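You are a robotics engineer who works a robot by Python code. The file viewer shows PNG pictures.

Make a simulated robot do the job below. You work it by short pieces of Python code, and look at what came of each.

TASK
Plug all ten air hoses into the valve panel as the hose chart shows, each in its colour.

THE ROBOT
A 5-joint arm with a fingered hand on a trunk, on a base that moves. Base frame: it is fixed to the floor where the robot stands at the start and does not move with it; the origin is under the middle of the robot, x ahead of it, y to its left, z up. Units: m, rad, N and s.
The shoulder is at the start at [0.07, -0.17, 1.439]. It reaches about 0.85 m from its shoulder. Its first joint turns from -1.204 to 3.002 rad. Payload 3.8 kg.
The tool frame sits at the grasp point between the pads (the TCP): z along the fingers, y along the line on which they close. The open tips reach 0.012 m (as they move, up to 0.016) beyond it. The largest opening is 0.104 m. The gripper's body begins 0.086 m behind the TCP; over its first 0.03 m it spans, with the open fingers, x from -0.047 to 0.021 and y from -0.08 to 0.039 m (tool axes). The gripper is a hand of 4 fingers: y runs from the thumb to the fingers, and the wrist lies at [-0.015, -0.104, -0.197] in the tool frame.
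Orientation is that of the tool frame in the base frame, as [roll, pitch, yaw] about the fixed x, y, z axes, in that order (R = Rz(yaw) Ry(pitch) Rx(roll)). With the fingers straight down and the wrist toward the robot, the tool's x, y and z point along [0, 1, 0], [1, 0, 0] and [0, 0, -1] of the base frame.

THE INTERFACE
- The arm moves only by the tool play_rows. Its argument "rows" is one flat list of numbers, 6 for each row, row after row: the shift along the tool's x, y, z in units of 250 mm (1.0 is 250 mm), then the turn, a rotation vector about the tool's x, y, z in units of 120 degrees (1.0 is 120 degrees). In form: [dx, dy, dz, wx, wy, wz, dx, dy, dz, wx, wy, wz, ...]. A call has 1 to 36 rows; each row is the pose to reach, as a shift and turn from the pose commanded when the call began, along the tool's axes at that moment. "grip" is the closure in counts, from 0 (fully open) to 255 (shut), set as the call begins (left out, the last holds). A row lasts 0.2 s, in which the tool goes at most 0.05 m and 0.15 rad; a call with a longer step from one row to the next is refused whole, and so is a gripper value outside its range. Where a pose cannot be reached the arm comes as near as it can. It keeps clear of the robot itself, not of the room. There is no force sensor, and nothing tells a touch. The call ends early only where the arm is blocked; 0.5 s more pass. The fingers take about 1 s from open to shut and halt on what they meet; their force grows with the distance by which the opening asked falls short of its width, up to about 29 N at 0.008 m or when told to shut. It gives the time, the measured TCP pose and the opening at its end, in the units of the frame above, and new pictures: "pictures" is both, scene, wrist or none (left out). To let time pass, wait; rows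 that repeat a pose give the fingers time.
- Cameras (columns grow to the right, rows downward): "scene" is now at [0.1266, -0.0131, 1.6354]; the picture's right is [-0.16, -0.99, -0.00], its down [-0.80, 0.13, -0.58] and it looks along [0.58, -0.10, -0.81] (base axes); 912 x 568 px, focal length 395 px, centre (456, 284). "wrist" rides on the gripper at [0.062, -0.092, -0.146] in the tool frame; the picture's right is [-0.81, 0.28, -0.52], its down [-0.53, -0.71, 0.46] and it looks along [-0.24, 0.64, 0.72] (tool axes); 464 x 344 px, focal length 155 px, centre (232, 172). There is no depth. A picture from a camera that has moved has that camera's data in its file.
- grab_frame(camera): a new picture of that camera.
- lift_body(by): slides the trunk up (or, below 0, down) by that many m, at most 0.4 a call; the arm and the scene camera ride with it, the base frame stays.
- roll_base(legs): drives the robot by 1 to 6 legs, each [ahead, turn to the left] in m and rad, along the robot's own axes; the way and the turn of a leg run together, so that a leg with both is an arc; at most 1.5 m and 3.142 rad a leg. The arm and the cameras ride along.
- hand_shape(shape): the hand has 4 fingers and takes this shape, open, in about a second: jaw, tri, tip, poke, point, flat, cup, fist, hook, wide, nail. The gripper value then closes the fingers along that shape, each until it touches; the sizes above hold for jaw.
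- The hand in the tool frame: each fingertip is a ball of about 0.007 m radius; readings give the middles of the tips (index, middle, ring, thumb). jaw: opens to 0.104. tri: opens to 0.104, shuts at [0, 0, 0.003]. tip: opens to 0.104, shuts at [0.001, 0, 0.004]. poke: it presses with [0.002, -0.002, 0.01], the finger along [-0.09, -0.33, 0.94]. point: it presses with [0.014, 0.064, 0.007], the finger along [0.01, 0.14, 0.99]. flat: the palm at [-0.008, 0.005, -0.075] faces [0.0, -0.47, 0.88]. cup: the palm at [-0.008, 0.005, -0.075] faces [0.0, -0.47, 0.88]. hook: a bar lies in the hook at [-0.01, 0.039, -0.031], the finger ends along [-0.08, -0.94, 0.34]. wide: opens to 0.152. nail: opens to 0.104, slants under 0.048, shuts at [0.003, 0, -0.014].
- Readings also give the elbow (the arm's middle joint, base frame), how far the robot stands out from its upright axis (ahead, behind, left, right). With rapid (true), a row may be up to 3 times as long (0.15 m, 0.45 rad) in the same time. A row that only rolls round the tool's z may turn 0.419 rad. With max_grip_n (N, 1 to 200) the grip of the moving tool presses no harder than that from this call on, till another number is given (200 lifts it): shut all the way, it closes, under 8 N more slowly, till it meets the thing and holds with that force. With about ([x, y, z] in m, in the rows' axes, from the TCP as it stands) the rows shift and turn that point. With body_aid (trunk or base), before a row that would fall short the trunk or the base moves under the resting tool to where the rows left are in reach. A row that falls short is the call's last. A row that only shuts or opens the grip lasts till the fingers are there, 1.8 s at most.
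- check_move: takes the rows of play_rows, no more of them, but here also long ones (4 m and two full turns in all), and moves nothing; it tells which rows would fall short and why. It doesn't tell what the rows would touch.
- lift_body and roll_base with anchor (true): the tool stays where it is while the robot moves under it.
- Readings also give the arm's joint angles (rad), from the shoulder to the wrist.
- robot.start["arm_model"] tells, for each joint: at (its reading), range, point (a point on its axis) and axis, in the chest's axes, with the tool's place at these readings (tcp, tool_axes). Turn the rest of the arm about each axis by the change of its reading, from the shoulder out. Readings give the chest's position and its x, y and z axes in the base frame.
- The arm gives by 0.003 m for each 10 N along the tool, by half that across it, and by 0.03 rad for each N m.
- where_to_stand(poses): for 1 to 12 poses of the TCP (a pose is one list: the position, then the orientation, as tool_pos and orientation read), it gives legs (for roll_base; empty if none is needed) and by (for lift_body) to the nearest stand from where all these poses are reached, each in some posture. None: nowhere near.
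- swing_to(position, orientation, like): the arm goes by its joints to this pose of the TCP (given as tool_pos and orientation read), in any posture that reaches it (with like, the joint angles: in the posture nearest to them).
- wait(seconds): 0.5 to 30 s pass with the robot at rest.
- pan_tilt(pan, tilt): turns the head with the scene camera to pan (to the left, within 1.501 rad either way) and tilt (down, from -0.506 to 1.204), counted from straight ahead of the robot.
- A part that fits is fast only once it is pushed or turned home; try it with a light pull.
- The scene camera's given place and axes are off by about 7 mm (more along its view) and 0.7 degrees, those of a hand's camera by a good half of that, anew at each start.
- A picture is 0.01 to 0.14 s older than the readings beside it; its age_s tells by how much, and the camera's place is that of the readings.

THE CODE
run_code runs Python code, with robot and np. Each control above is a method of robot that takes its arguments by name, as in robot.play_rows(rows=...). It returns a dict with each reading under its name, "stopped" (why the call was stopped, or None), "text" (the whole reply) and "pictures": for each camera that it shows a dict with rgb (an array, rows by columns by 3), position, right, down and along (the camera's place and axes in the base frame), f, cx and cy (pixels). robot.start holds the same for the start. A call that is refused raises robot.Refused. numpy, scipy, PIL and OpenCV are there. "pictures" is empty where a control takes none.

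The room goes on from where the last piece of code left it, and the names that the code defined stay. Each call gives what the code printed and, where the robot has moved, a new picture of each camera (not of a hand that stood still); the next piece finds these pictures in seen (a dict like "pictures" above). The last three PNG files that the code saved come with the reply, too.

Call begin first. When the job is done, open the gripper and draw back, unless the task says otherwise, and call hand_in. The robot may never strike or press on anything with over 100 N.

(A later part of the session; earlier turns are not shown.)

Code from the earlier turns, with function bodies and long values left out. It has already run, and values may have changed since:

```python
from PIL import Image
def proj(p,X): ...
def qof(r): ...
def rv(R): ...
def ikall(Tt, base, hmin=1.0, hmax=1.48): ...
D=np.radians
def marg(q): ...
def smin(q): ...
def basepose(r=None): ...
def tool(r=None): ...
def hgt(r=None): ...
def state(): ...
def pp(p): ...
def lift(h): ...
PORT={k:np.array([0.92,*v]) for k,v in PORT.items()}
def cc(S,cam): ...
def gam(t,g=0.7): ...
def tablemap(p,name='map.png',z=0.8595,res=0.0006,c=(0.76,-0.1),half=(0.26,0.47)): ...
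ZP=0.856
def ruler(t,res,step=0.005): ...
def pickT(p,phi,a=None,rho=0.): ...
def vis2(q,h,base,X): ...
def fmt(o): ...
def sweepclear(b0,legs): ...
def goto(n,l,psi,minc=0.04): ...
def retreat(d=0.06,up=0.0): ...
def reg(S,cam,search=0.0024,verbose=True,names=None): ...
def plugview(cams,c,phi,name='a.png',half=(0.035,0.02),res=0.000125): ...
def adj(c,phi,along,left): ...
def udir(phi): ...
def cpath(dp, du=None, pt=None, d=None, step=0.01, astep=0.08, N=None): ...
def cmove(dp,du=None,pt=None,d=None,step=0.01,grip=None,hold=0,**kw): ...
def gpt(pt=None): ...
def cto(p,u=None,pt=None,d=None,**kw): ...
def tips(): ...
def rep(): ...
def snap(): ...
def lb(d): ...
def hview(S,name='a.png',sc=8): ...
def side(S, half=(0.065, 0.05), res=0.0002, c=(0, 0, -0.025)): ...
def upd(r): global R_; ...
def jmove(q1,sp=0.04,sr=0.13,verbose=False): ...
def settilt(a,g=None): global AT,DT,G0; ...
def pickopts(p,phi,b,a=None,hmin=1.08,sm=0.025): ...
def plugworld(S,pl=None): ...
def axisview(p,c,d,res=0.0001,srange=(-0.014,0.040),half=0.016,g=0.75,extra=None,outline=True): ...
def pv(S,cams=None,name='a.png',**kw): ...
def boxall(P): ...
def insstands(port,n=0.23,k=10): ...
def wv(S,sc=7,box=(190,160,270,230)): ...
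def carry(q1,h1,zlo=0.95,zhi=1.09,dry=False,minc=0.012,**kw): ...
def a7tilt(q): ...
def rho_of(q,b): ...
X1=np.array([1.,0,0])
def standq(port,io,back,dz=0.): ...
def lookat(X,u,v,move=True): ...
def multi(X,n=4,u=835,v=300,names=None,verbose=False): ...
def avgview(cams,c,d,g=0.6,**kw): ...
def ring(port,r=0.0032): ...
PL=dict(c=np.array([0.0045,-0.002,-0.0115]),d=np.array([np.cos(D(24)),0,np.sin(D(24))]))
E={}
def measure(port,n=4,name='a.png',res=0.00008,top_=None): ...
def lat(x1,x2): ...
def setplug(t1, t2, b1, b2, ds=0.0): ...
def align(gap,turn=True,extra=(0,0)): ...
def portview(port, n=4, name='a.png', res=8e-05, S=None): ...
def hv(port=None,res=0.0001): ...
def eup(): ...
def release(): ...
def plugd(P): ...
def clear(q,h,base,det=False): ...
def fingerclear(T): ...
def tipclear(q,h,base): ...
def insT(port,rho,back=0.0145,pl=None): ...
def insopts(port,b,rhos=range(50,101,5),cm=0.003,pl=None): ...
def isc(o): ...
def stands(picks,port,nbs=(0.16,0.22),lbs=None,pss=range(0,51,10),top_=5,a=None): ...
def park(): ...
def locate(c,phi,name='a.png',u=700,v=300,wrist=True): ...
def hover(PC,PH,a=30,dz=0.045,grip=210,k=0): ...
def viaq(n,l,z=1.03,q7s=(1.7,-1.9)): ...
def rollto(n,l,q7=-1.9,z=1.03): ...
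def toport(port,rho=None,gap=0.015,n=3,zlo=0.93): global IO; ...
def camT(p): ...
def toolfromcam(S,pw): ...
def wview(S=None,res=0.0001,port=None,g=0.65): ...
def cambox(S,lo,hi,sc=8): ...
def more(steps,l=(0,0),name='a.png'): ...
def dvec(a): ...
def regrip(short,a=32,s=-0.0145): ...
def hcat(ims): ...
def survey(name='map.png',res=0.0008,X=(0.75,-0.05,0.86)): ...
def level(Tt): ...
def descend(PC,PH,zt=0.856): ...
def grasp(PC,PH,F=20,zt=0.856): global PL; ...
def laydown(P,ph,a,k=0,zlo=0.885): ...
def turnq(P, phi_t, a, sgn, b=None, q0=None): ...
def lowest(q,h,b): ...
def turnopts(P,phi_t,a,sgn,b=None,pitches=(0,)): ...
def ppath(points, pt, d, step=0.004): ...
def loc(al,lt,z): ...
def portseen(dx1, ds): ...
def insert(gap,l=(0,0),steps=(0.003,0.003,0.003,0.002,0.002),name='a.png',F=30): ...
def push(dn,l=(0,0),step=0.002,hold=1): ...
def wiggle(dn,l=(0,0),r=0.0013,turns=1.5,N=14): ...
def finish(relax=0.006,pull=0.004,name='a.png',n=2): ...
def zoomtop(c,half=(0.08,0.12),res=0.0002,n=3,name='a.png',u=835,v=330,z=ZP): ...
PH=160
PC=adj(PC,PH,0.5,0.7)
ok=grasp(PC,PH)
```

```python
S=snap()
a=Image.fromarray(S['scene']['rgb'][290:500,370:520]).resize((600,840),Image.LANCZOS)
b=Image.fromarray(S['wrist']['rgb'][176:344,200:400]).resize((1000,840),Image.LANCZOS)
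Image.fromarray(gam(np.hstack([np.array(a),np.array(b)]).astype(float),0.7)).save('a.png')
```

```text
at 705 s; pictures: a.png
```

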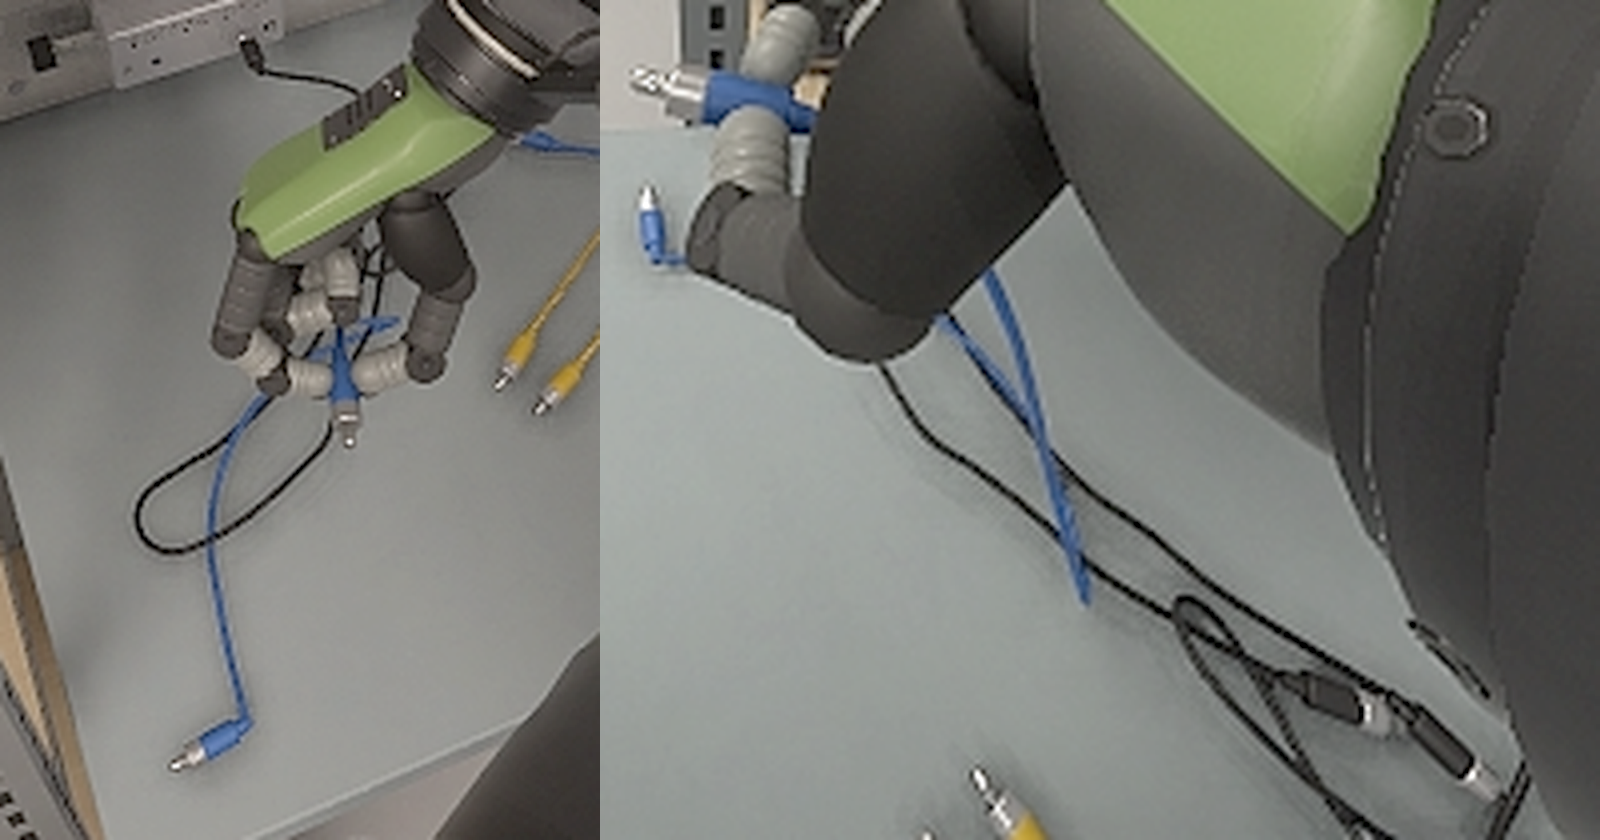

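```python
rollto(0.72,0.18,q7=-1.65);rep()
toport('SA',rho=88)
```

```text
via [-1.05  2.    2.   -0.2   0.  ] h 1.43 [0.7216 0.1726 1.03  ] tilt 27
G [0.7416 0.1986 1.0456] phi -3.4 pitch -10.9 ytilt -63.5 h 1.428 w 0.0060 tips [ 0.0042  0.0093 -0.0142  0.0028 -0.014  -0.0157] tipz [1.0364 1.0578]
rho=85 q=[-0.62  1.97  1.52  0.55 -1.63] h=1.104 c=0.006 fc=0.017 vis=13.658 m=0.53 s=0.084
Traceback (most recent call last):
  File "code59", line 23, in toport
    cto(PORT[port]-[0.0275+gap,0,0],X1,PL['c'],PL['d'],step=0.008)
    ~~~^^^^^^^^^^^^^^^^^^^^^^^^^^^^^^^^^^^^^^^^^^^^^^^^^^^^^^^^^^^
  File "code24", line 21, in cto
    T=tool();return cmove(np.array(p)-gpt(pt),None if u is None else np.array(u)-T[:3,:3]@(DT if d is None else d),pt,d,**kw)
                    ~~~~~^^^^^^^^^^^^^^^^^^^^^^^^^^^^^^^^^^^^^^^^^^^^^^^^^^^^^^^^^^^^^^^^^^^^^^^^^^^^^^^^^^^^^^^^^^^^^^^^^^^^
  File "code24", line 17, in cmove
    rel,qs=cpath(dp,du,pt,d,step);return play(rel+[rel[-1]]*hold,grip=grip,**kw)
                                         ~~~~^^^^^^^^^^^^^^^^^^^^^^^^^^^^^^^^^^^
  File "code11", line 9, in play
    return upd(robot.play_rows(rows=rowsfrom(Trels),**kw))
               ~~~~~~~~~~~~~~~^^^^^^^^^^^^^^^^^^^^^^^^^^^
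Refused: row 1 steps farther than a row can; nothing moved
at 723 s; pictures: scene, wrist
```

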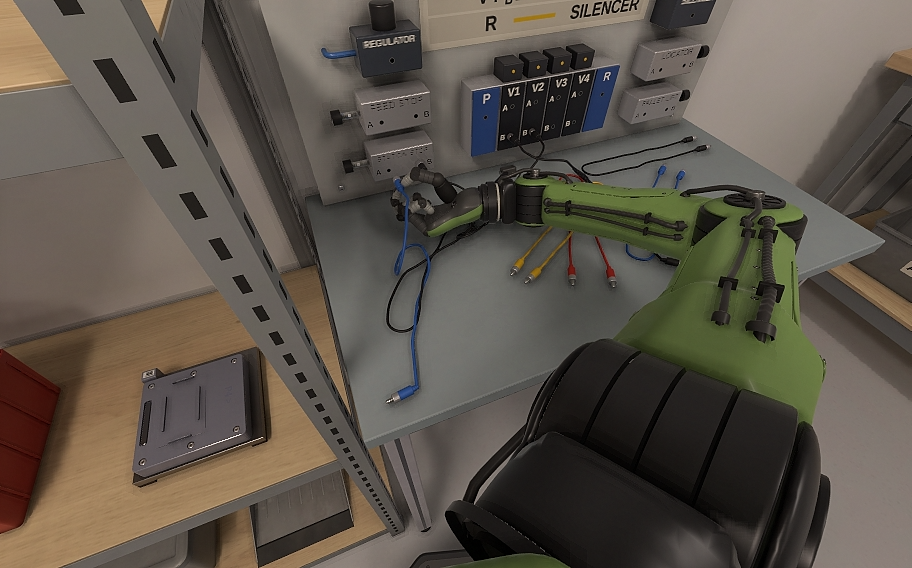

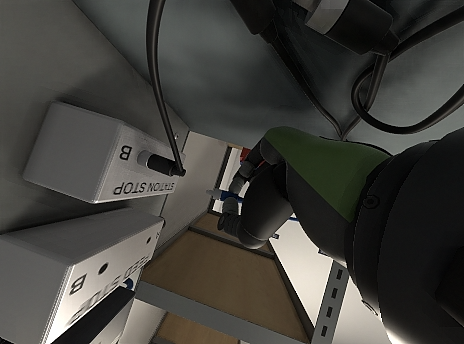

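```python
state();b=basepose();print('rho',rho_of(qof(R_),b),gpt(PL['c'])-PORT['SA'])
T=tool();rel,qs=cpath(PORT['SA']-[0.0425,0,0]-gpt(PL['c']),X1-T[:3,:3]@PL['d'],PL['c'],PL['d'],N=12)
for q in qs: print(np.round(q,2),'rho %.0f'%rho_of(q,b),clear(q,hgt(),b,True),round(smin(q),3))
```

```text
t=723 base n 0.203 l 0.315 psi 27.7 h 1.105 q [-0.298  1.319  1.564  0.789 -1.707] tcp [0.8458 0.2066 0.9462] w 0.0051 out [0.529, 0.272, 0.309, 0.588]
rho 127.08846411269664 [-0.07   -0.001   0.0134]
[-0.33  1.38  1.58  0.76 -1.71] rho 123 (0.0147, 'table', 6) 0.105
[-0.35  1.43  1.58  0.73 -1.71] rho 120 (0.017, 'table', 6) 0.103
[-0.37  1.47  1.59  0.71 -1.71] rho 117 (0.0189, 'table', 6) 0.101
[-0.39  1.51  1.59  0.69 -1.71] rho 114 (0.0207, 'table', 6) 0.099
[-0.41  1.55  1.59  0.68 -1.71] rho 111 (0.0223, 'table', 6) 0.097
[-0.43  1.58  1.6   0.66 -1.7 ] rho 109 (0.0238, 'table', 6) 0.096
[-0.45  1.61  1.6   0.65 -1.7 ] rho 107 (0.0251, 'table', 6) 0.095
[-0.46  1.64  1.6   0.63 -1.7 ] rho 105 (0.0264, 'table', 6) 0.094
[-0.48  1.67  1.59  0.62 -1.7 ] rho 103 (0.0276, 'table', 6) 0.093
[-0.49  1.7   1.59  0.61 -1.69] rho 101 (0.0264, 'plug', 7) 0.092
[-0.51  1.73  1.59  0.6  -1.69] rho 100 (0.0249, 'plug', 7) 0.092
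[-0.52  1.75  1.59  0.59 -1.69] rho 98 (0.0234, 'plug', 7) 0.091
at 723 s; pictures: none, as the robot has not moved
```

```python
_cpath0=cpath
def cpath(dp,du=None,pt=None,d=None,step=0.01,astep=0.08,N=None):
    rel,qs=_cpath0(dp,du,pt,d,step,astep,N)
    for _ in range(3):
        Ts=[np.eye(4)]+rel;m=max(np.linalg.norm(rv(a[:3,:3].T@b[:3,:3])) for a,b in zip(Ts,Ts[1:]))
        if m<0.11 or len(rel)>=34: break
        rel,qs=_cpath0(dp,du,pt,d,step,astep,min(34,int(len(rel)*m/0.09)+1))
    return rel,qs
def toport(port,rho=None,gap=0.015,n=3,zlo=0.93,back=0.07):
    global IO
    I=insopts(port,basepose(),rhos=range(50,106,5));IO=max(I,key=isc) if rho is None else min(I,key=lambda o:abs(o['rho']-rho));print(fmt(IO))
    qs=standq(port,IO,back,0.0)
    assert carry(qs,IO['h']+0.015,zlo=zlo,zhi=max(1.13,PORT[port][2]+0.12),sp=0.03,sr=0.11,minc=0.008)
    lb(PORT[port][2]-gpt(PL['c'])[2])
    cto(PORT[port]-[0.0275+gap,0,0],X1,PL['c'],PL['d'],step=0.008)
    print('rho %.0f'%rho_of(qof(R_),basepose()))
    return measure(port,n)
cmove([0,0,-0.0134],None,PL['c'],PL['d']);print(rho_of(qof(R_),basepose()))
cto(PORT['SA']-[0.0425,0,0],X1,PL['c'],PL['d'],step=0.008);print(rho_of(qof(R_),basepose()))
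measure('SA',3)
```

```text
118.35912337336622
100.25192543020151
tip gap 16.6 mm; port at x1 1.8 x2 1.2; dir [ 1.     -0.005   0.0026] e [-0.3553 -0.9348] [-0.9008  0.4341] reg shift [-0.2  1.1  1.3] w 0.0055
at 729 s; pictures: scene, wrist, a.png
```

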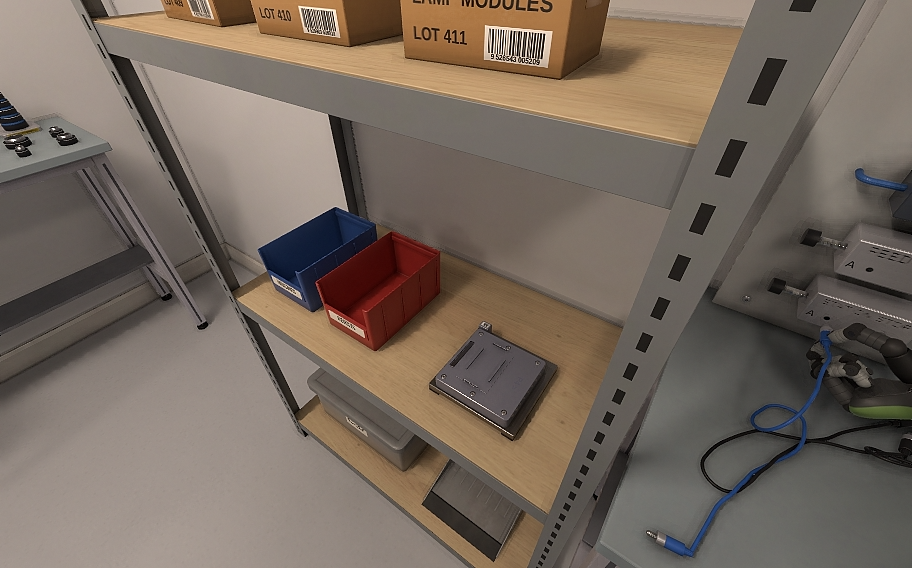

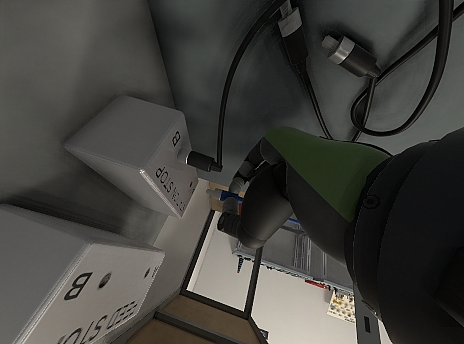

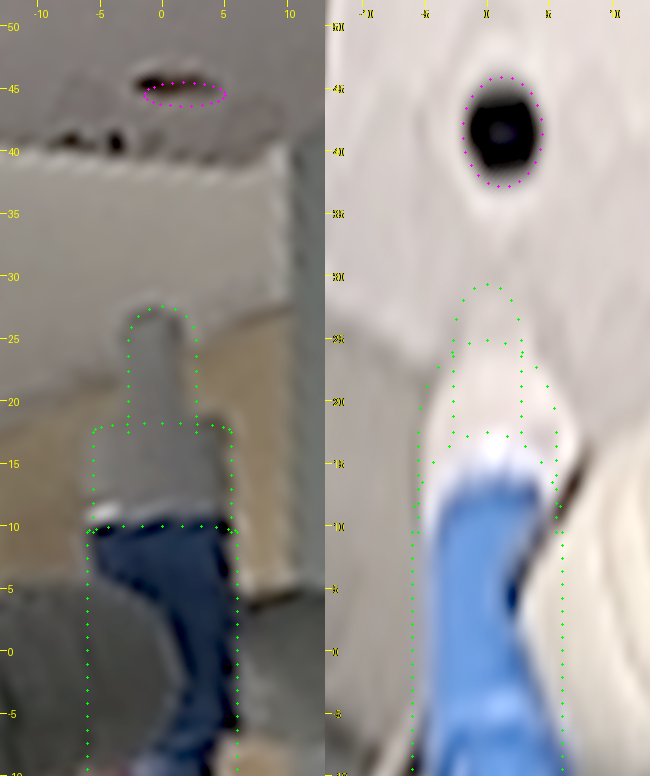

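```python
a2,e2=avgview(E['cams'],E['c'],E['d'],g=1.6,res=0.00008,srange=(-0.01,0.05),half=0.013,extra=ring('SA'))
p=E['cams'][0];uv=proj(p,PORT['SA']-[0.03,0,0]);print(uv);u,v=int(uv[0]),int(uv[1])
c=np.array(Image.fromarray(p['rgb'][v-25:v+25,u-20:u+20]).resize((600,750),Image.BICUBIC))
hcat([a2,c]).save('a.png')
```

```text
[830.401  318.2547]
at 729 s; pictures: a.png
```

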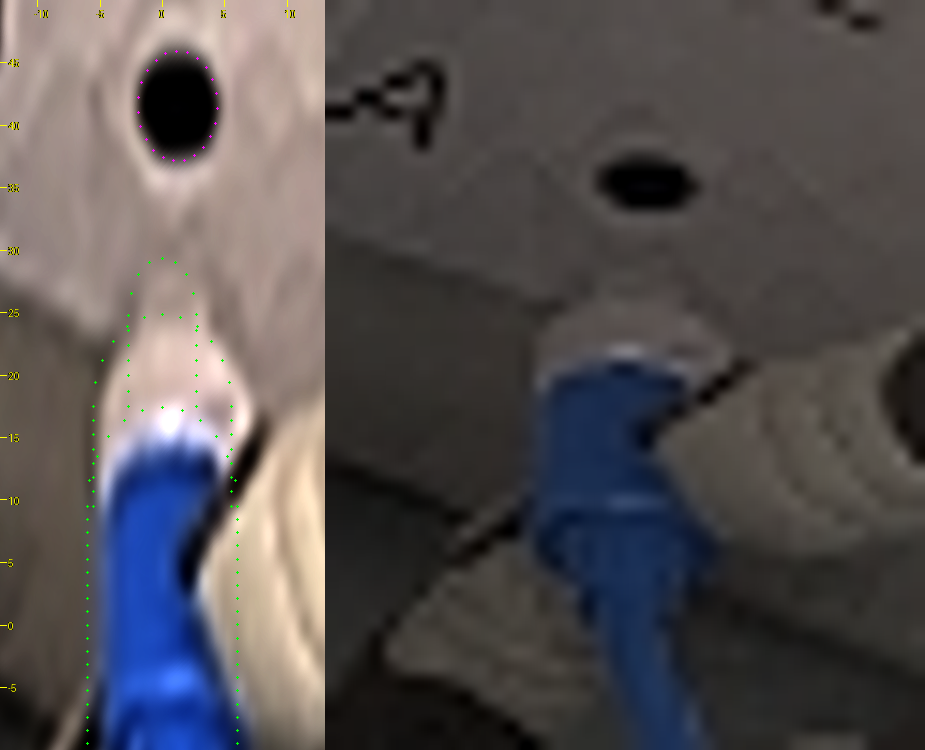

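```python
_avg0=avgview
GS=1.2
def avgview(cams,c,d,g=None,**kw): return _avg0(cams,c,d,g=GS if g is None else g,**kw)
setplug(-0.3,0.6,0,1.0,0.3);portseen(-0.6,0.5);align(0.003);print('rho %.0f'%rho_of(qof(R_),basepose()),clear(qof(R_),hgt(),basepose(),True));measure('SA',3)
```

```text
plug in hand [ 0.0043 -0.003  -0.0118] a 25.5 b -0.1
move [13.8 -1.3 -1.1]
rho 94 (0.0192, 'plug', 7)
tip gap 2.8 mm; port at x1 -1.8 x2 -0.8; dir [ 1.     -0.0011  0.    ] e [-0.4549 -0.8905] [-0.8958  0.4444] reg shift [ 0.3  0.6 -1.1] w 0.0054
at 733 s; pictures: scene, wrist, a.png
```

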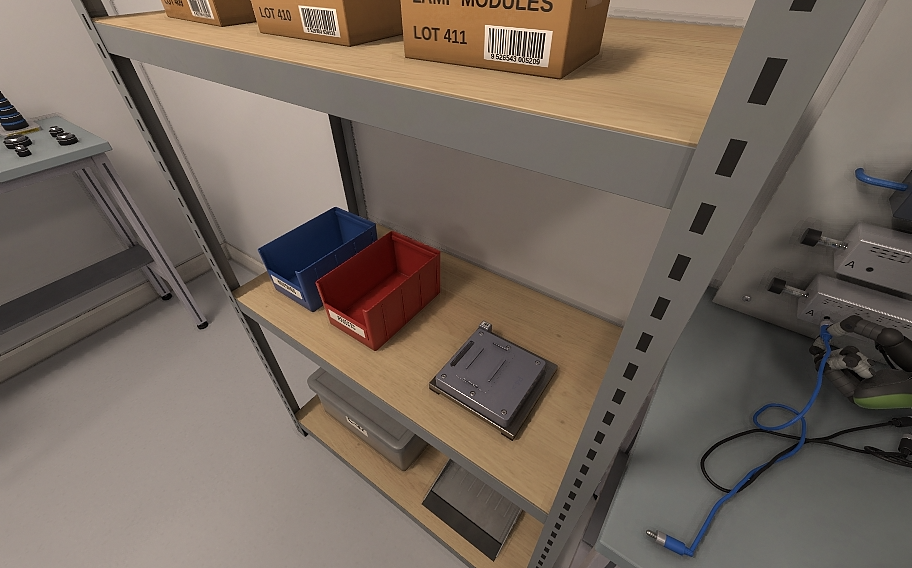

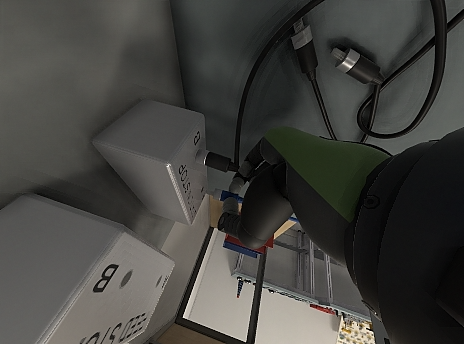

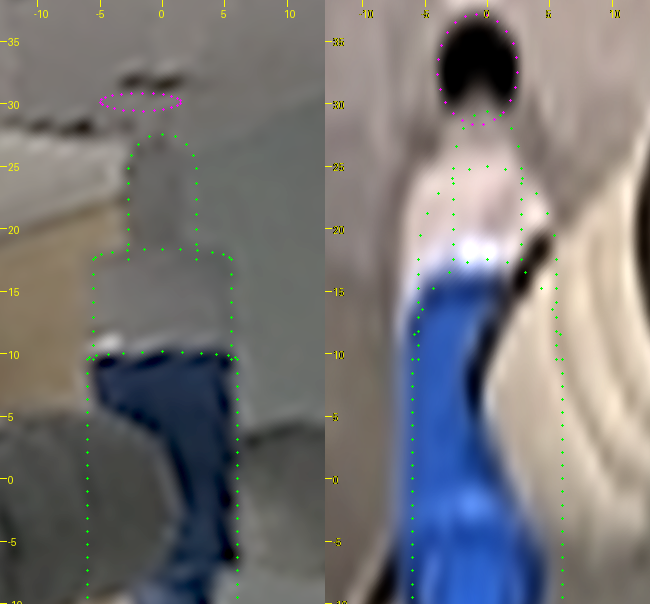

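```python
insert(0.004,(-0.3,0),steps=(0.003,0.003),F=20,name='b.png');portview('SA',3)
```

```text
push 5.0 -> tip [ 1.6 -3.2  0.3] w 0.0054
push 2.0 -> tip [ 3.3 -1.1 -0.3] w 0.0054
push 3.0 -> tip [ 6.8 -0.1  0.6] w 0.0052
push 3.0 -> tip [ 7.2  0.7 -0.3] w 0.0048
(0.0126, 'plug', 6)
at 741 s; pictures: scene, wrist, b.png, a.png
```

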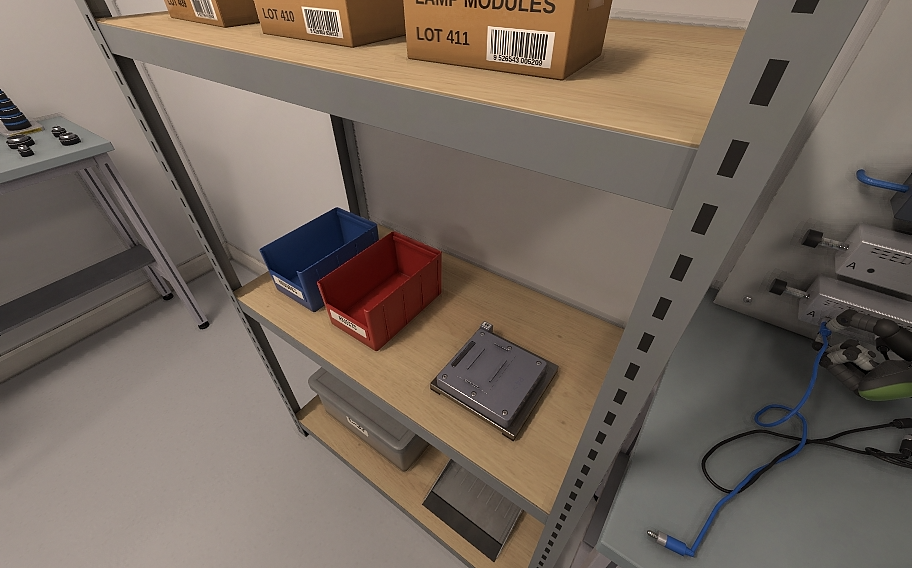

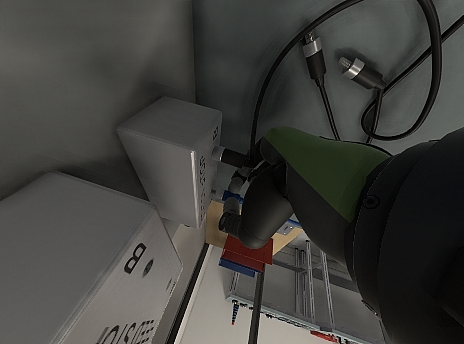

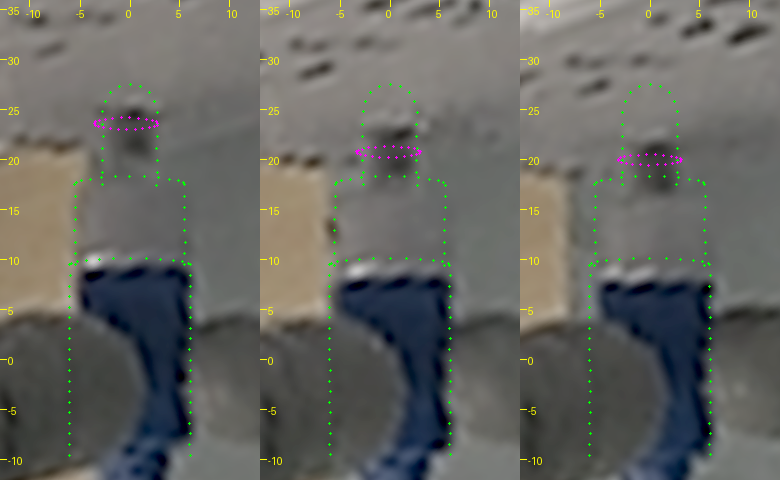

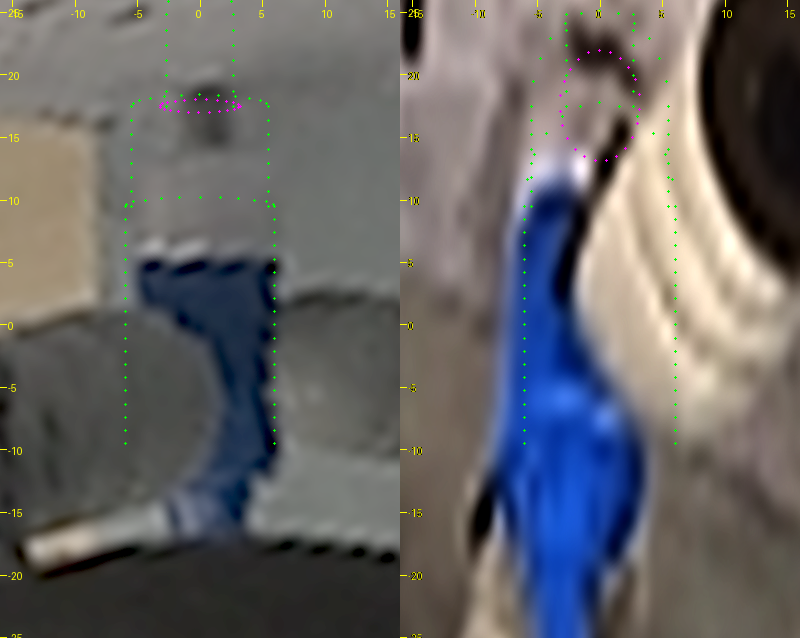

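```python
push(0,(0,2.0));wiggle(0.003);i1=wview();wiggle(0.003);i2=wview();hcat([i1,i2]).save('b.png');print(clear(qof(R_),hgt(),basepose(),True),rho_of(qof(R_),basepose()));portview('SA',3)
```

```text
push 0.0 -> tip [ 8.2 -1.9 -0.4] w 0.0048
wiggle 3.0 -> tip [11.2 -1.7  0.7] w 0.0041
wiggle 3.0 -> tip [12.7 -2.1  1.9] w 0.0045
(0.0075, 'plug', 6) 86.19983033706738
at 752 s; pictures: scene, wrist, b.png, a.png
```

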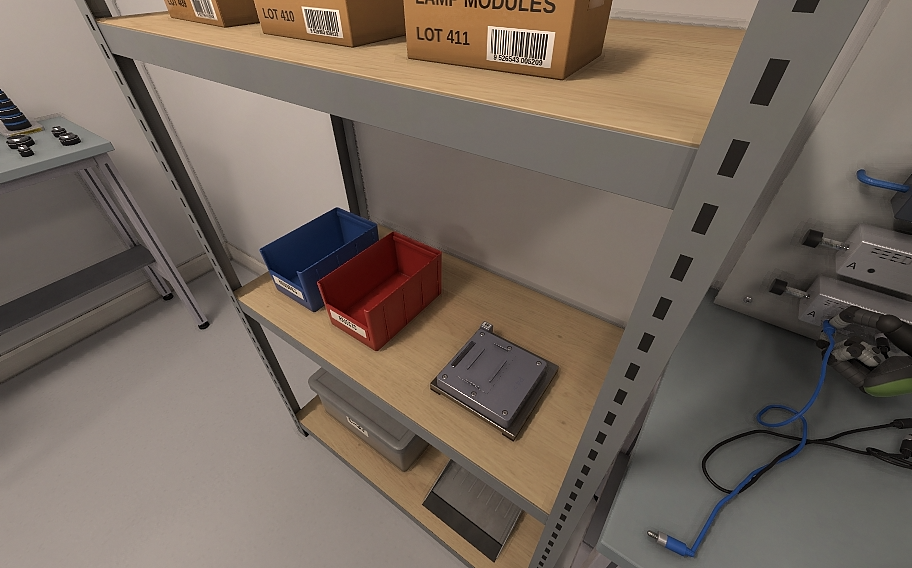

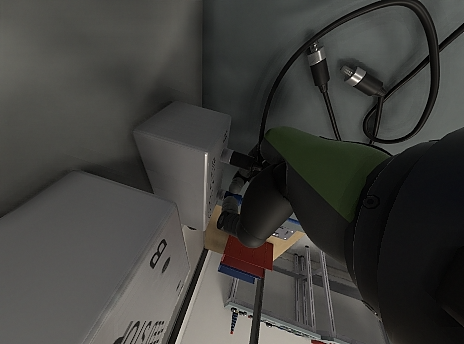

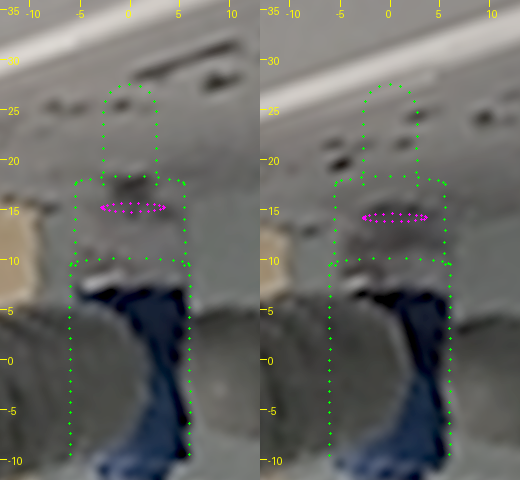

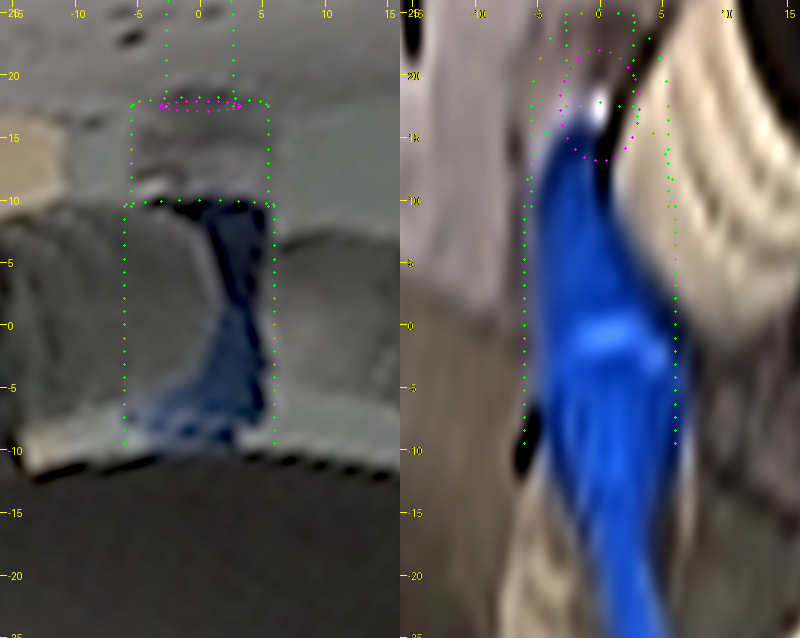

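```python
push(0,(0.3,-1.0));wiggle(0.002,r=0.001);portview('SA',2)
```

```text
push 0.0 -> tip [14.9 -1.3  1.7] w 0.0044
wiggle 2.0 -> tip [14.9 -1.5  0.5] w 0.0044
at 757 s; pictures: scene, wrist, a.png
```

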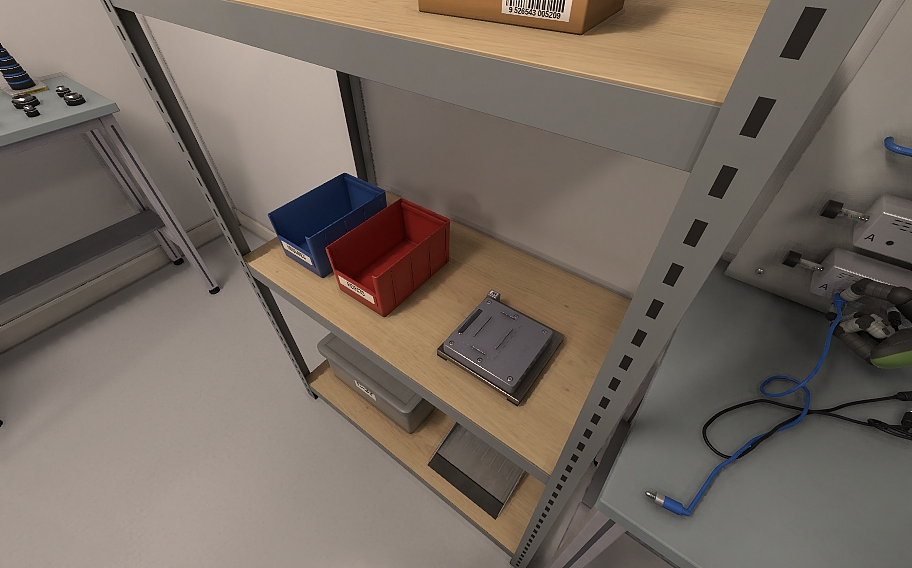

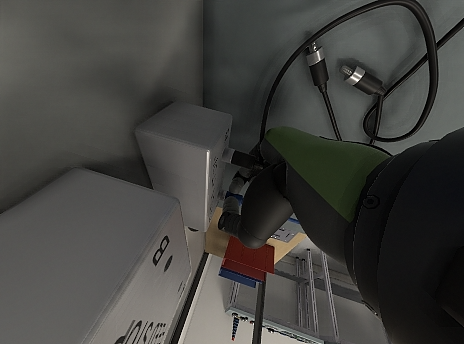

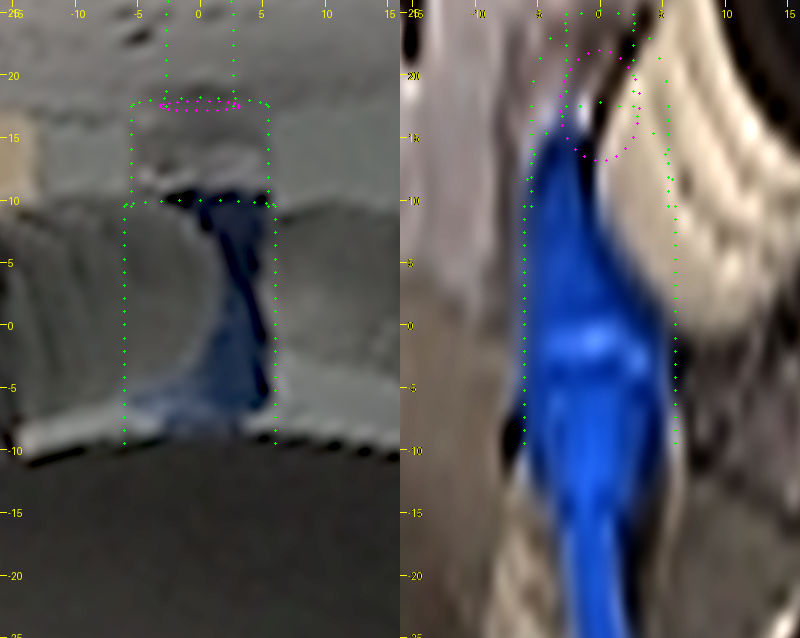

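```python
finish(0.006)
```

```text
push -6.0 -> tip [13.  -2.9 -0.1] w 0.003
push -4.0 -> tip [ 9.5 -3.4  0.3] w 0.0032
push -1.0 -> tip [ 8.3 -4.2  0.3] w 0.0031
push 2.8 -> tip [10.1 -3.8  0.3] w 0.0039
at 768 s; pictures: scene, wrist, a.png
```

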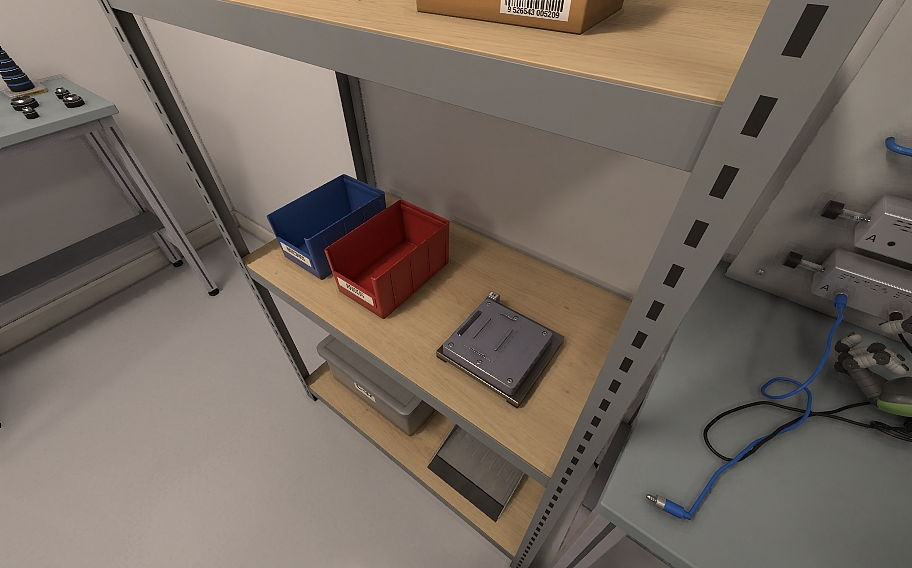

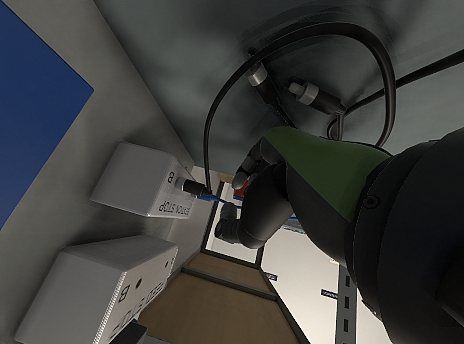

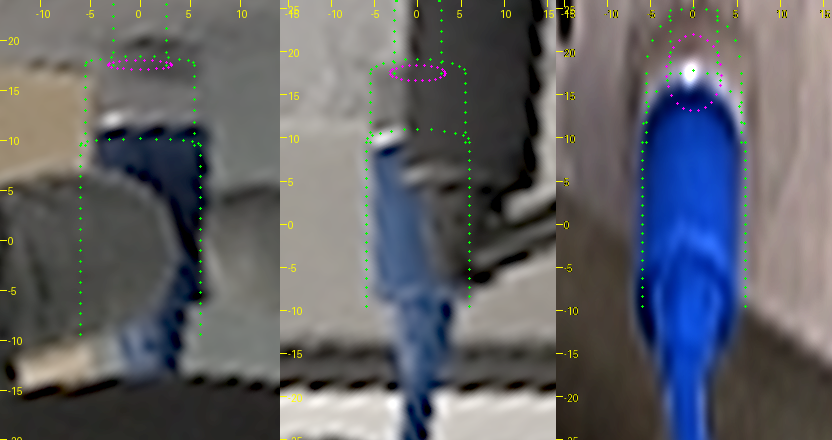

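```python
cmove([-0.03,0,0.0]);lift(1.40);S,ps=survey(X=(0.75,0.1,0.86),res=0.0007)
```

```text
Traceback (most recent call last):
  File "code121", line 1, in <module>
    cmove([-0.03,0,0.0]);lift(1.40);S,ps=survey(X=(0.75,0.1,0.86),res=0.0007)
    ~~~~~^^^^^^^^^^^^^^^
  File "code24", line 17, in cmove
    rel,qs=cpath(dp,du,pt,d,step);return play(rel+[rel[-1]]*hold,grip=grip,**kw)
           ~~~~~^^^^^^^^^^^^^^^^^
  File "code114", line 3, in cpath
    rel,qs=_cpath0(dp,du,pt,d,step,astep,N)
           ~~~~~~~^^^^^^^^^^^^^^^^^^^^^^^^^
  File "code24", line 13, in cpath
    assert e<1e-4 and marg(q)>0.026,('ik',e,q)
           ^^^^^^^^^^^^^^^^^^^^^^^^
AssertionError: ('ik', np.float64(0.006518276176344124), array([-0.1131,  0.9876,  1.3415,  1.1044, -1.5588]))
at 768 s; pictures: none, as the robot has not moved
```

```python
state();print(rho_of(qof(R_),basepose()),clear(qof(R_),hgt(),basepose(),True))
def away(h=1.40,back=0.03):
    # leave the panel: joints toward a pose further back, trunk rising
    b=basepose();q=qof(R_);T=tool();G=gpt()
    for up in (0.0,0.015,0.03):
        try:
            rel,qs=cpath([-back,0,-up*0.7])
            if min(clear(x,hgt()+up,b) for x in qs)>0.005:
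                if up: lb(up)
                cmove([-back,0,-up*0.7]);break
        except AssertionError: pass
    else: print('no draw-back')
    c=min(min(clear(qof(R_),x,b),tipclear(qof(R_),x,b)) for x in np.linspace(hgt()+0.01,h,20));print('lift clear %.3f'%c)
    if c>0.01: lift(h)
away();S,ps=survey(X=(0.75,0.1,0.86),res=0.0007)
```

```text
t=768 base n 0.203 l 0.314 psi 27.7 h 1.103 q [-0.417  1.518  1.482  0.794 -1.67 ] tcp [0.8659 0.1756 0.9284] w 0.0207 out [0.528, 0.272, 0.309, 0.623]
113.53758051324533 (0.0123, 'plug', 1)
no draw-back
lift clear 0.014
at 774 s; pictures: scene, wrist, map.png
```

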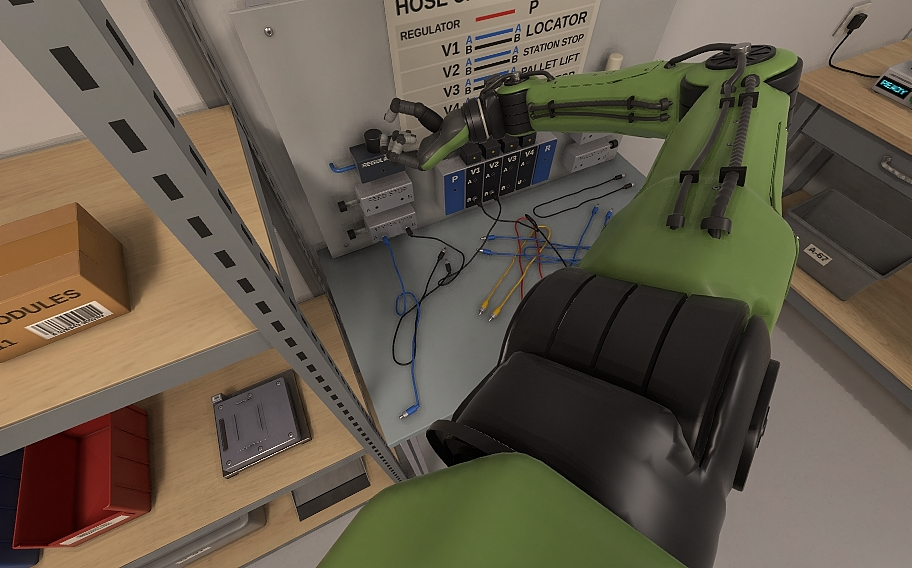

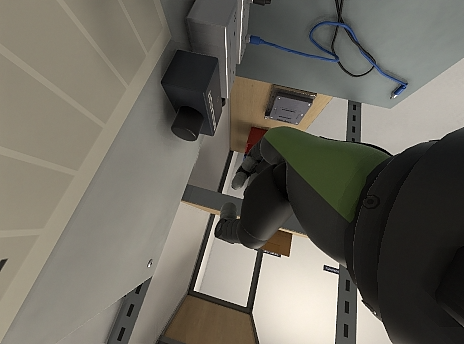

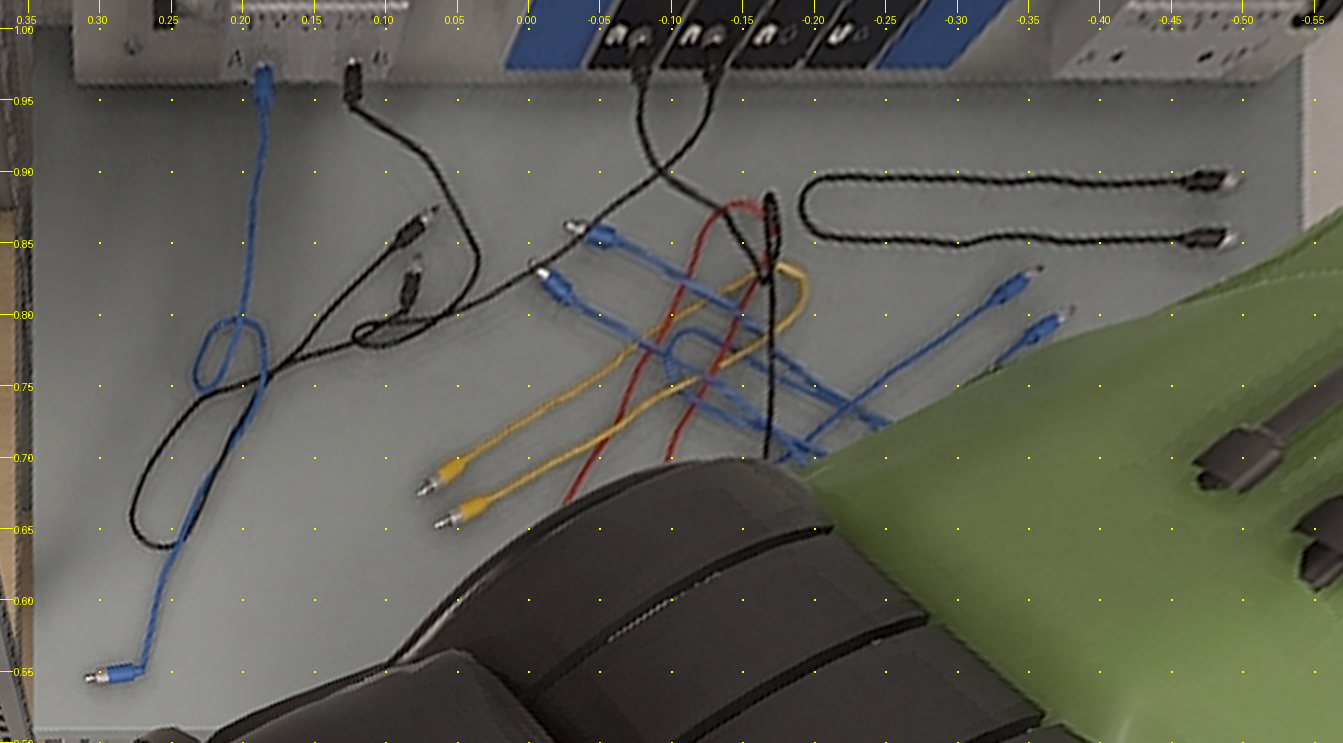

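```python
import time
t0=time.time();settilt(30)
P=np.array([0.818,0.082,ZP])
for ps in (-75,-60,-45,-30,-15,0,15,30,45,60,75,90):
    out=[]
    for dl in (-0.3,-0.15,0.0,0.15,0.3,0.45):
        bb=(0.22,P[1]+dl,D(ps))
        ok=[ph for ph in range(-180,180,15) if any(marg(q)>0.08 and smin(q)>0.025 for q,h in ikall(pickT(P,D(ph)),bb,1.05,1.47))]
        out.append('%.2f:%s'%(dl,' '.join(map(str,ok))))
    print(ps,' | '.join(out))
print(time.time()-t0)
```

```text
-75 -0.30: | -0.15: | 0.00: | 0.15: | 0.30: | 0.45:
-60 -0.30: | -0.15: | 0.00: | 0.15: | 0.30: | 0.45:
-45 -0.30: | -0.15: | 0.00: | 0.15: | 0.30: | 0.45:
-30 -0.30: | -0.15: | 0.00: | 0.15: | 0.30: | 0.45:
-15 -0.30: | -0.15: | 0.00: | 0.15: | 0.30: | 0.45:
0 -0.30: | -0.15: | 0.00: | 0.15: | 0.30: | 0.45:15
15 -0.30: | -0.15: | 0.00: | 0.15:45 | 0.30:15 30 60 75 90 105 | 0.45:-15 0 15 45 60 75 90
30 -0.30: | -0.15: | 0.00:60 75 105 | 0.15:30 45 75 90 105 120 135 150 | 0.30:-15 0 15 60 75 90 105 120 135 150 | 0.45:-75 -60 -45 -30 -15 0 45 60 75 90 105
45 -0.30: | -0.15:75 120 | 0.00:-180 45 60 75 90 105 120 135 150 165 | 0.15:-180 0 15 30 90 105 120 135 150 165 | 0.30:-30 -15 0 15 75 90 105 120 135 150 165 | 0.45:45 60 75 90
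60 -0.30:75 120 | -0.15:-180 45 60 90 105 120 135 150 165 | 0.00:-180 15 30 45 105 120 135 150 165 | 0.15:105 120 135 150 165 | 0.30:75 105 120 135 | 0.45:60 75
75 -0.30:-180 60 75 90 105 120 135 150 165 | -0.15:-180 -165 15 30 45 60 120 135 150 165 | 0.00:120 135 150 165 | 0.15:120 135 150 165 | 0.30:90 105 | 0.45:30
90 -0.30:-180 -165 -150 15 30 45 60 75 120 135 150 165 | -0.15:-180 135 150 165 | 0.00:120 135 150 165 | 0.15:105 120 | 0.30:45 | 0.45:
1.355098009109497
at 774 s; pictures: none, as the robot has not moved
```

```python
zoomtop((0.76,0.15),half=(0.14,0.16),res=0.00028,u=456,v=330)
res=stands([((0.818,0.082,ZP),-10)],'FB',nbs=(0.2,0.23),lbs=np.arange(0.3,0.56,0.04),pss=range(20,51,5))
res=stands([((0.818,0.082,ZP),-10)],'V3B',nbs=(0.2,0.23),lbs=np.arange(0.2,0.56,0.04),pss=range(10,51,5))
res=stands([((0.818,0.082,ZP),-10)],'V4B',nbs=(0.2,0.23),lbs=np.arange(0.2,0.56,0.04),pss=range(10,51,5))
```

```text
8.52 n 0.20 l 0.32 psi 40 | q=[-0.18  0.77  1.57 -1.65  2.67] h=1.323 c=0.042 m=0.337 s=0.07 || rho=95 q=[-0.68  1.43  1.12  0.85 -1.95] h=1.323 c=0.021 fc=0.03 vis=7.457 m=0.473 s=0.103
8.46 n 0.23 l 0.34 psi 35 | q=[-0.21  0.79  1.73 -1.72  2.62] h=1.294 c=0.042 m=0.283 s=0.072 || rho=95 q=[-0.69  1.48  1.21  0.83 -1.96] h=1.315 c=0.021 fc=0.03 vis=8.117 m=0.46 s=0.105
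8.38 n 0.23 l 0.30 psi 40 | q=[-0.24  0.77  1.72 -1.75  2.7 ] h=1.308 c=0.042 m=0.253 s=0.071 || rho=95 q=[-0.7   1.38  1.23  0.75 -2.01] h=1.353 c=0.021 fc=0.03 vis=6.99 m=0.448 s=0.11
8.38 n 0.23 l 0.38 psi 30 | q=[-0.16  0.8   1.72 -1.69  2.53] h=1.28 c=0.042 m=0.317 s=0.071 || rho=75 q=[-0.89  1.74  1.29  0.6  -1.96] h=1.332 c=0.029 fc=0.046 vis=8.185 m=0.264 s=0.097
8.34 n 0.23 l 0.38 psi 35 | q=[-0.25  0.79  1.56 -1.53  2.65] h=1.337 c=0.042 m=0.348 s=0.07 || rho=95 q=[-0.7   1.46  1.07  0.97 -1.98] h=1.311 c=0.021 fc=0.03 vis=7.541 m=0.453 s=0.1
6.97 n 0.20 l 0.20 psi 50 | q=[-0.15  0.72  1.62 -1.84  2.77] h=1.314 c=0.042 m=0.166 s=0.066 || rho=80 q=[-0.85  1.33  0.39  1.34 -2.06] h=1.248 c=0.021 fc=0.035 vis=3.756 m=0.302 s=0.058
6.95 n 0.23 l 0.24 psi 45 | q=[-0.22  0.74  1.77 -1.88  2.75] h=1.297 c=0.042 m=0.124 s=0.068 || rho=80 q=[-0.87  1.36  0.42  1.36 -2.1 ] h=1.243 c=0.021 fc=0.035 vis=4.006 m=0.283 s=0.059
6.86 n 0.23 l 0.20 psi 50 | q=[-0.22  0.71  1.73 -1.89  2.82] h=1.313 c=0.042 m=0.113 s=0.067 || rho=80 q=[-0.86  1.25  0.49  1.24 -2.15] h=1.299 c=0.021 fc=0.035 vis=2.511 m=0.289 s=0.073
6.77 n 0.23 l 0.24 psi 50 | q=[-0.29  0.71  1.58 -1.7   2.86] h=1.36 c=0.042 m=0.14 s=0.067 || rho=75 q=[-0.92  1.29  0.35  1.33 -2.15] h=1.267 c=0.021 fc=0.034 vis=2.777 m=0.236 s=0.056
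6.62 n 0.23 l 0.28 psi 45 | q=[-0.28  0.74  1.62 -1.68  2.8 ] h=1.345 c=0.042 m=0.205 s=0.069 || rho=65 q=[-1.04  1.41  0.46  1.17 -2.17] h=1.265 c=0.021 fc=0.033 vis=3.139 m=0.116 s=0.055
6.43 n 0.23 l 0.20 psi 50 | q=[-0.22  0.71  1.73 -1.89  2.82] h=1.313 c=0.042 m=0.113 s=0.067 || rho=70 q=[-0.97  1.29  0.42  1.21 -2.17] h=1.286 c=0.021 fc=0.05 vis=2.426 m=0.18 s=0.06
at 777 s; pictures: scene, wrist, a.png
```

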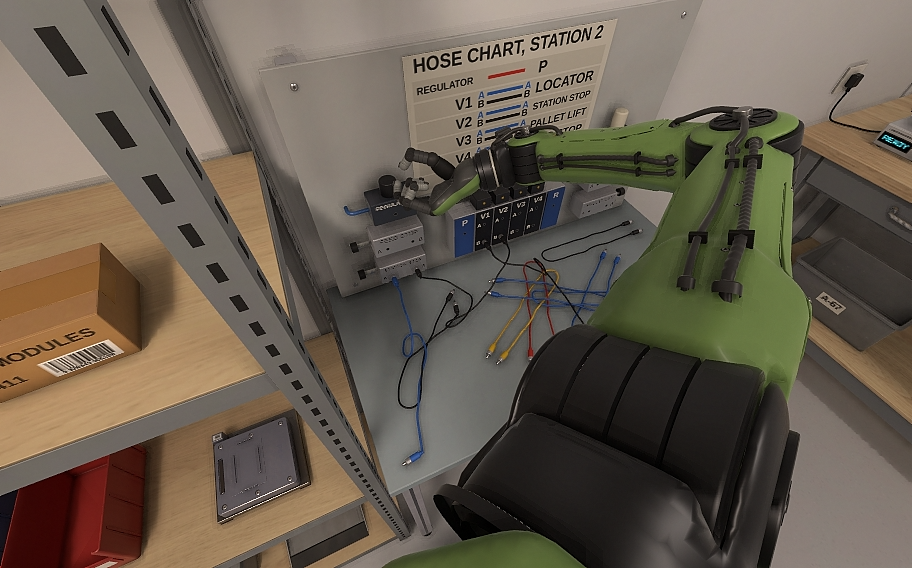

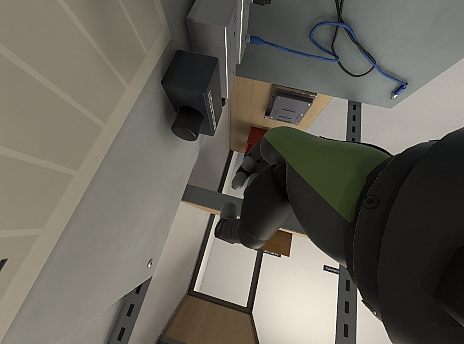

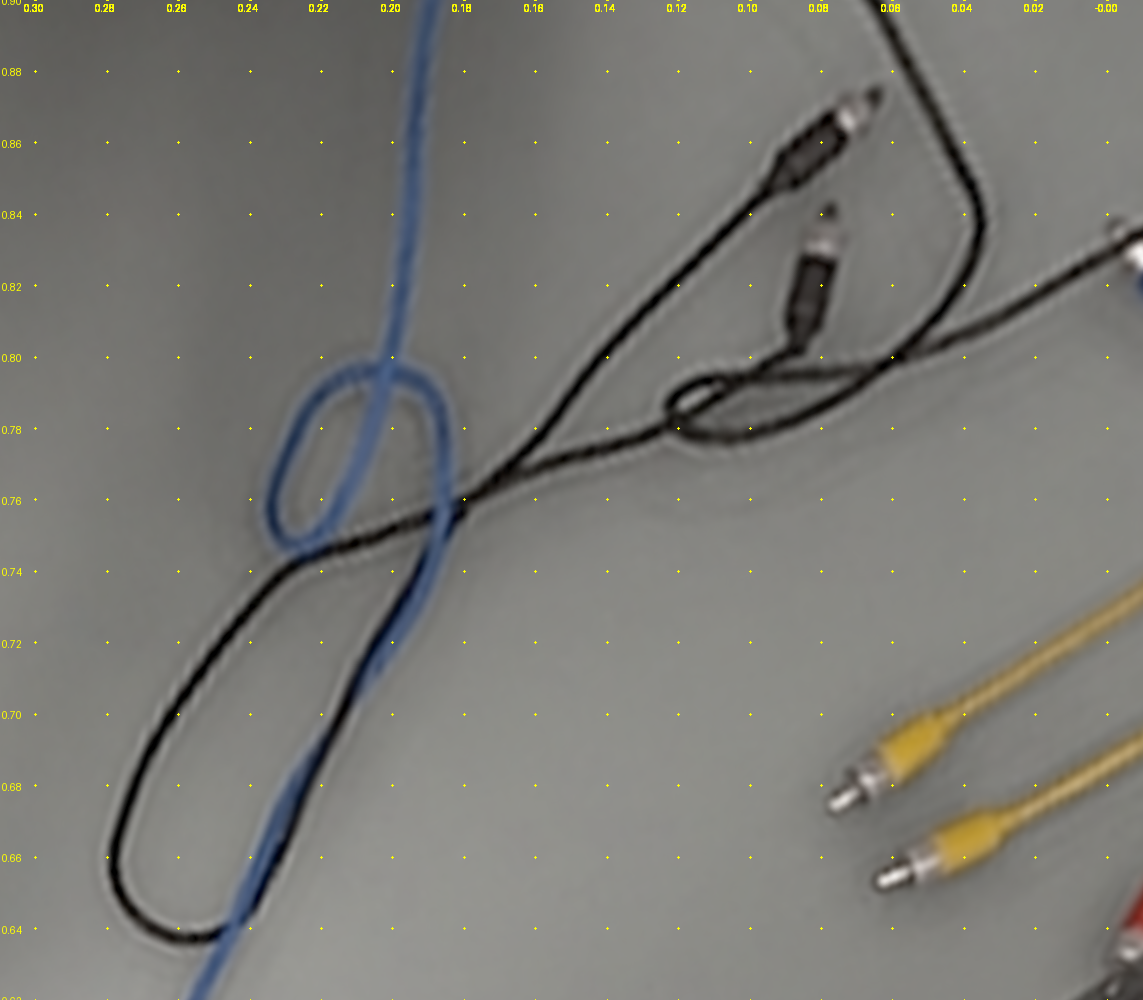

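```python
print(park());b=basepose();goto(b[0],b[1],40)
PC=np.array([0.8185,0.083,ZP]);PH=-9
print([fmt(o) for o in pickopts(PC,D(PH),basepose())])
locate(PC,PH,'a.png',u=456,v=400,wrist=False)
```

```text
True
no clear drive
[]
at 786 s; pictures: scene, wrist, a.png
```

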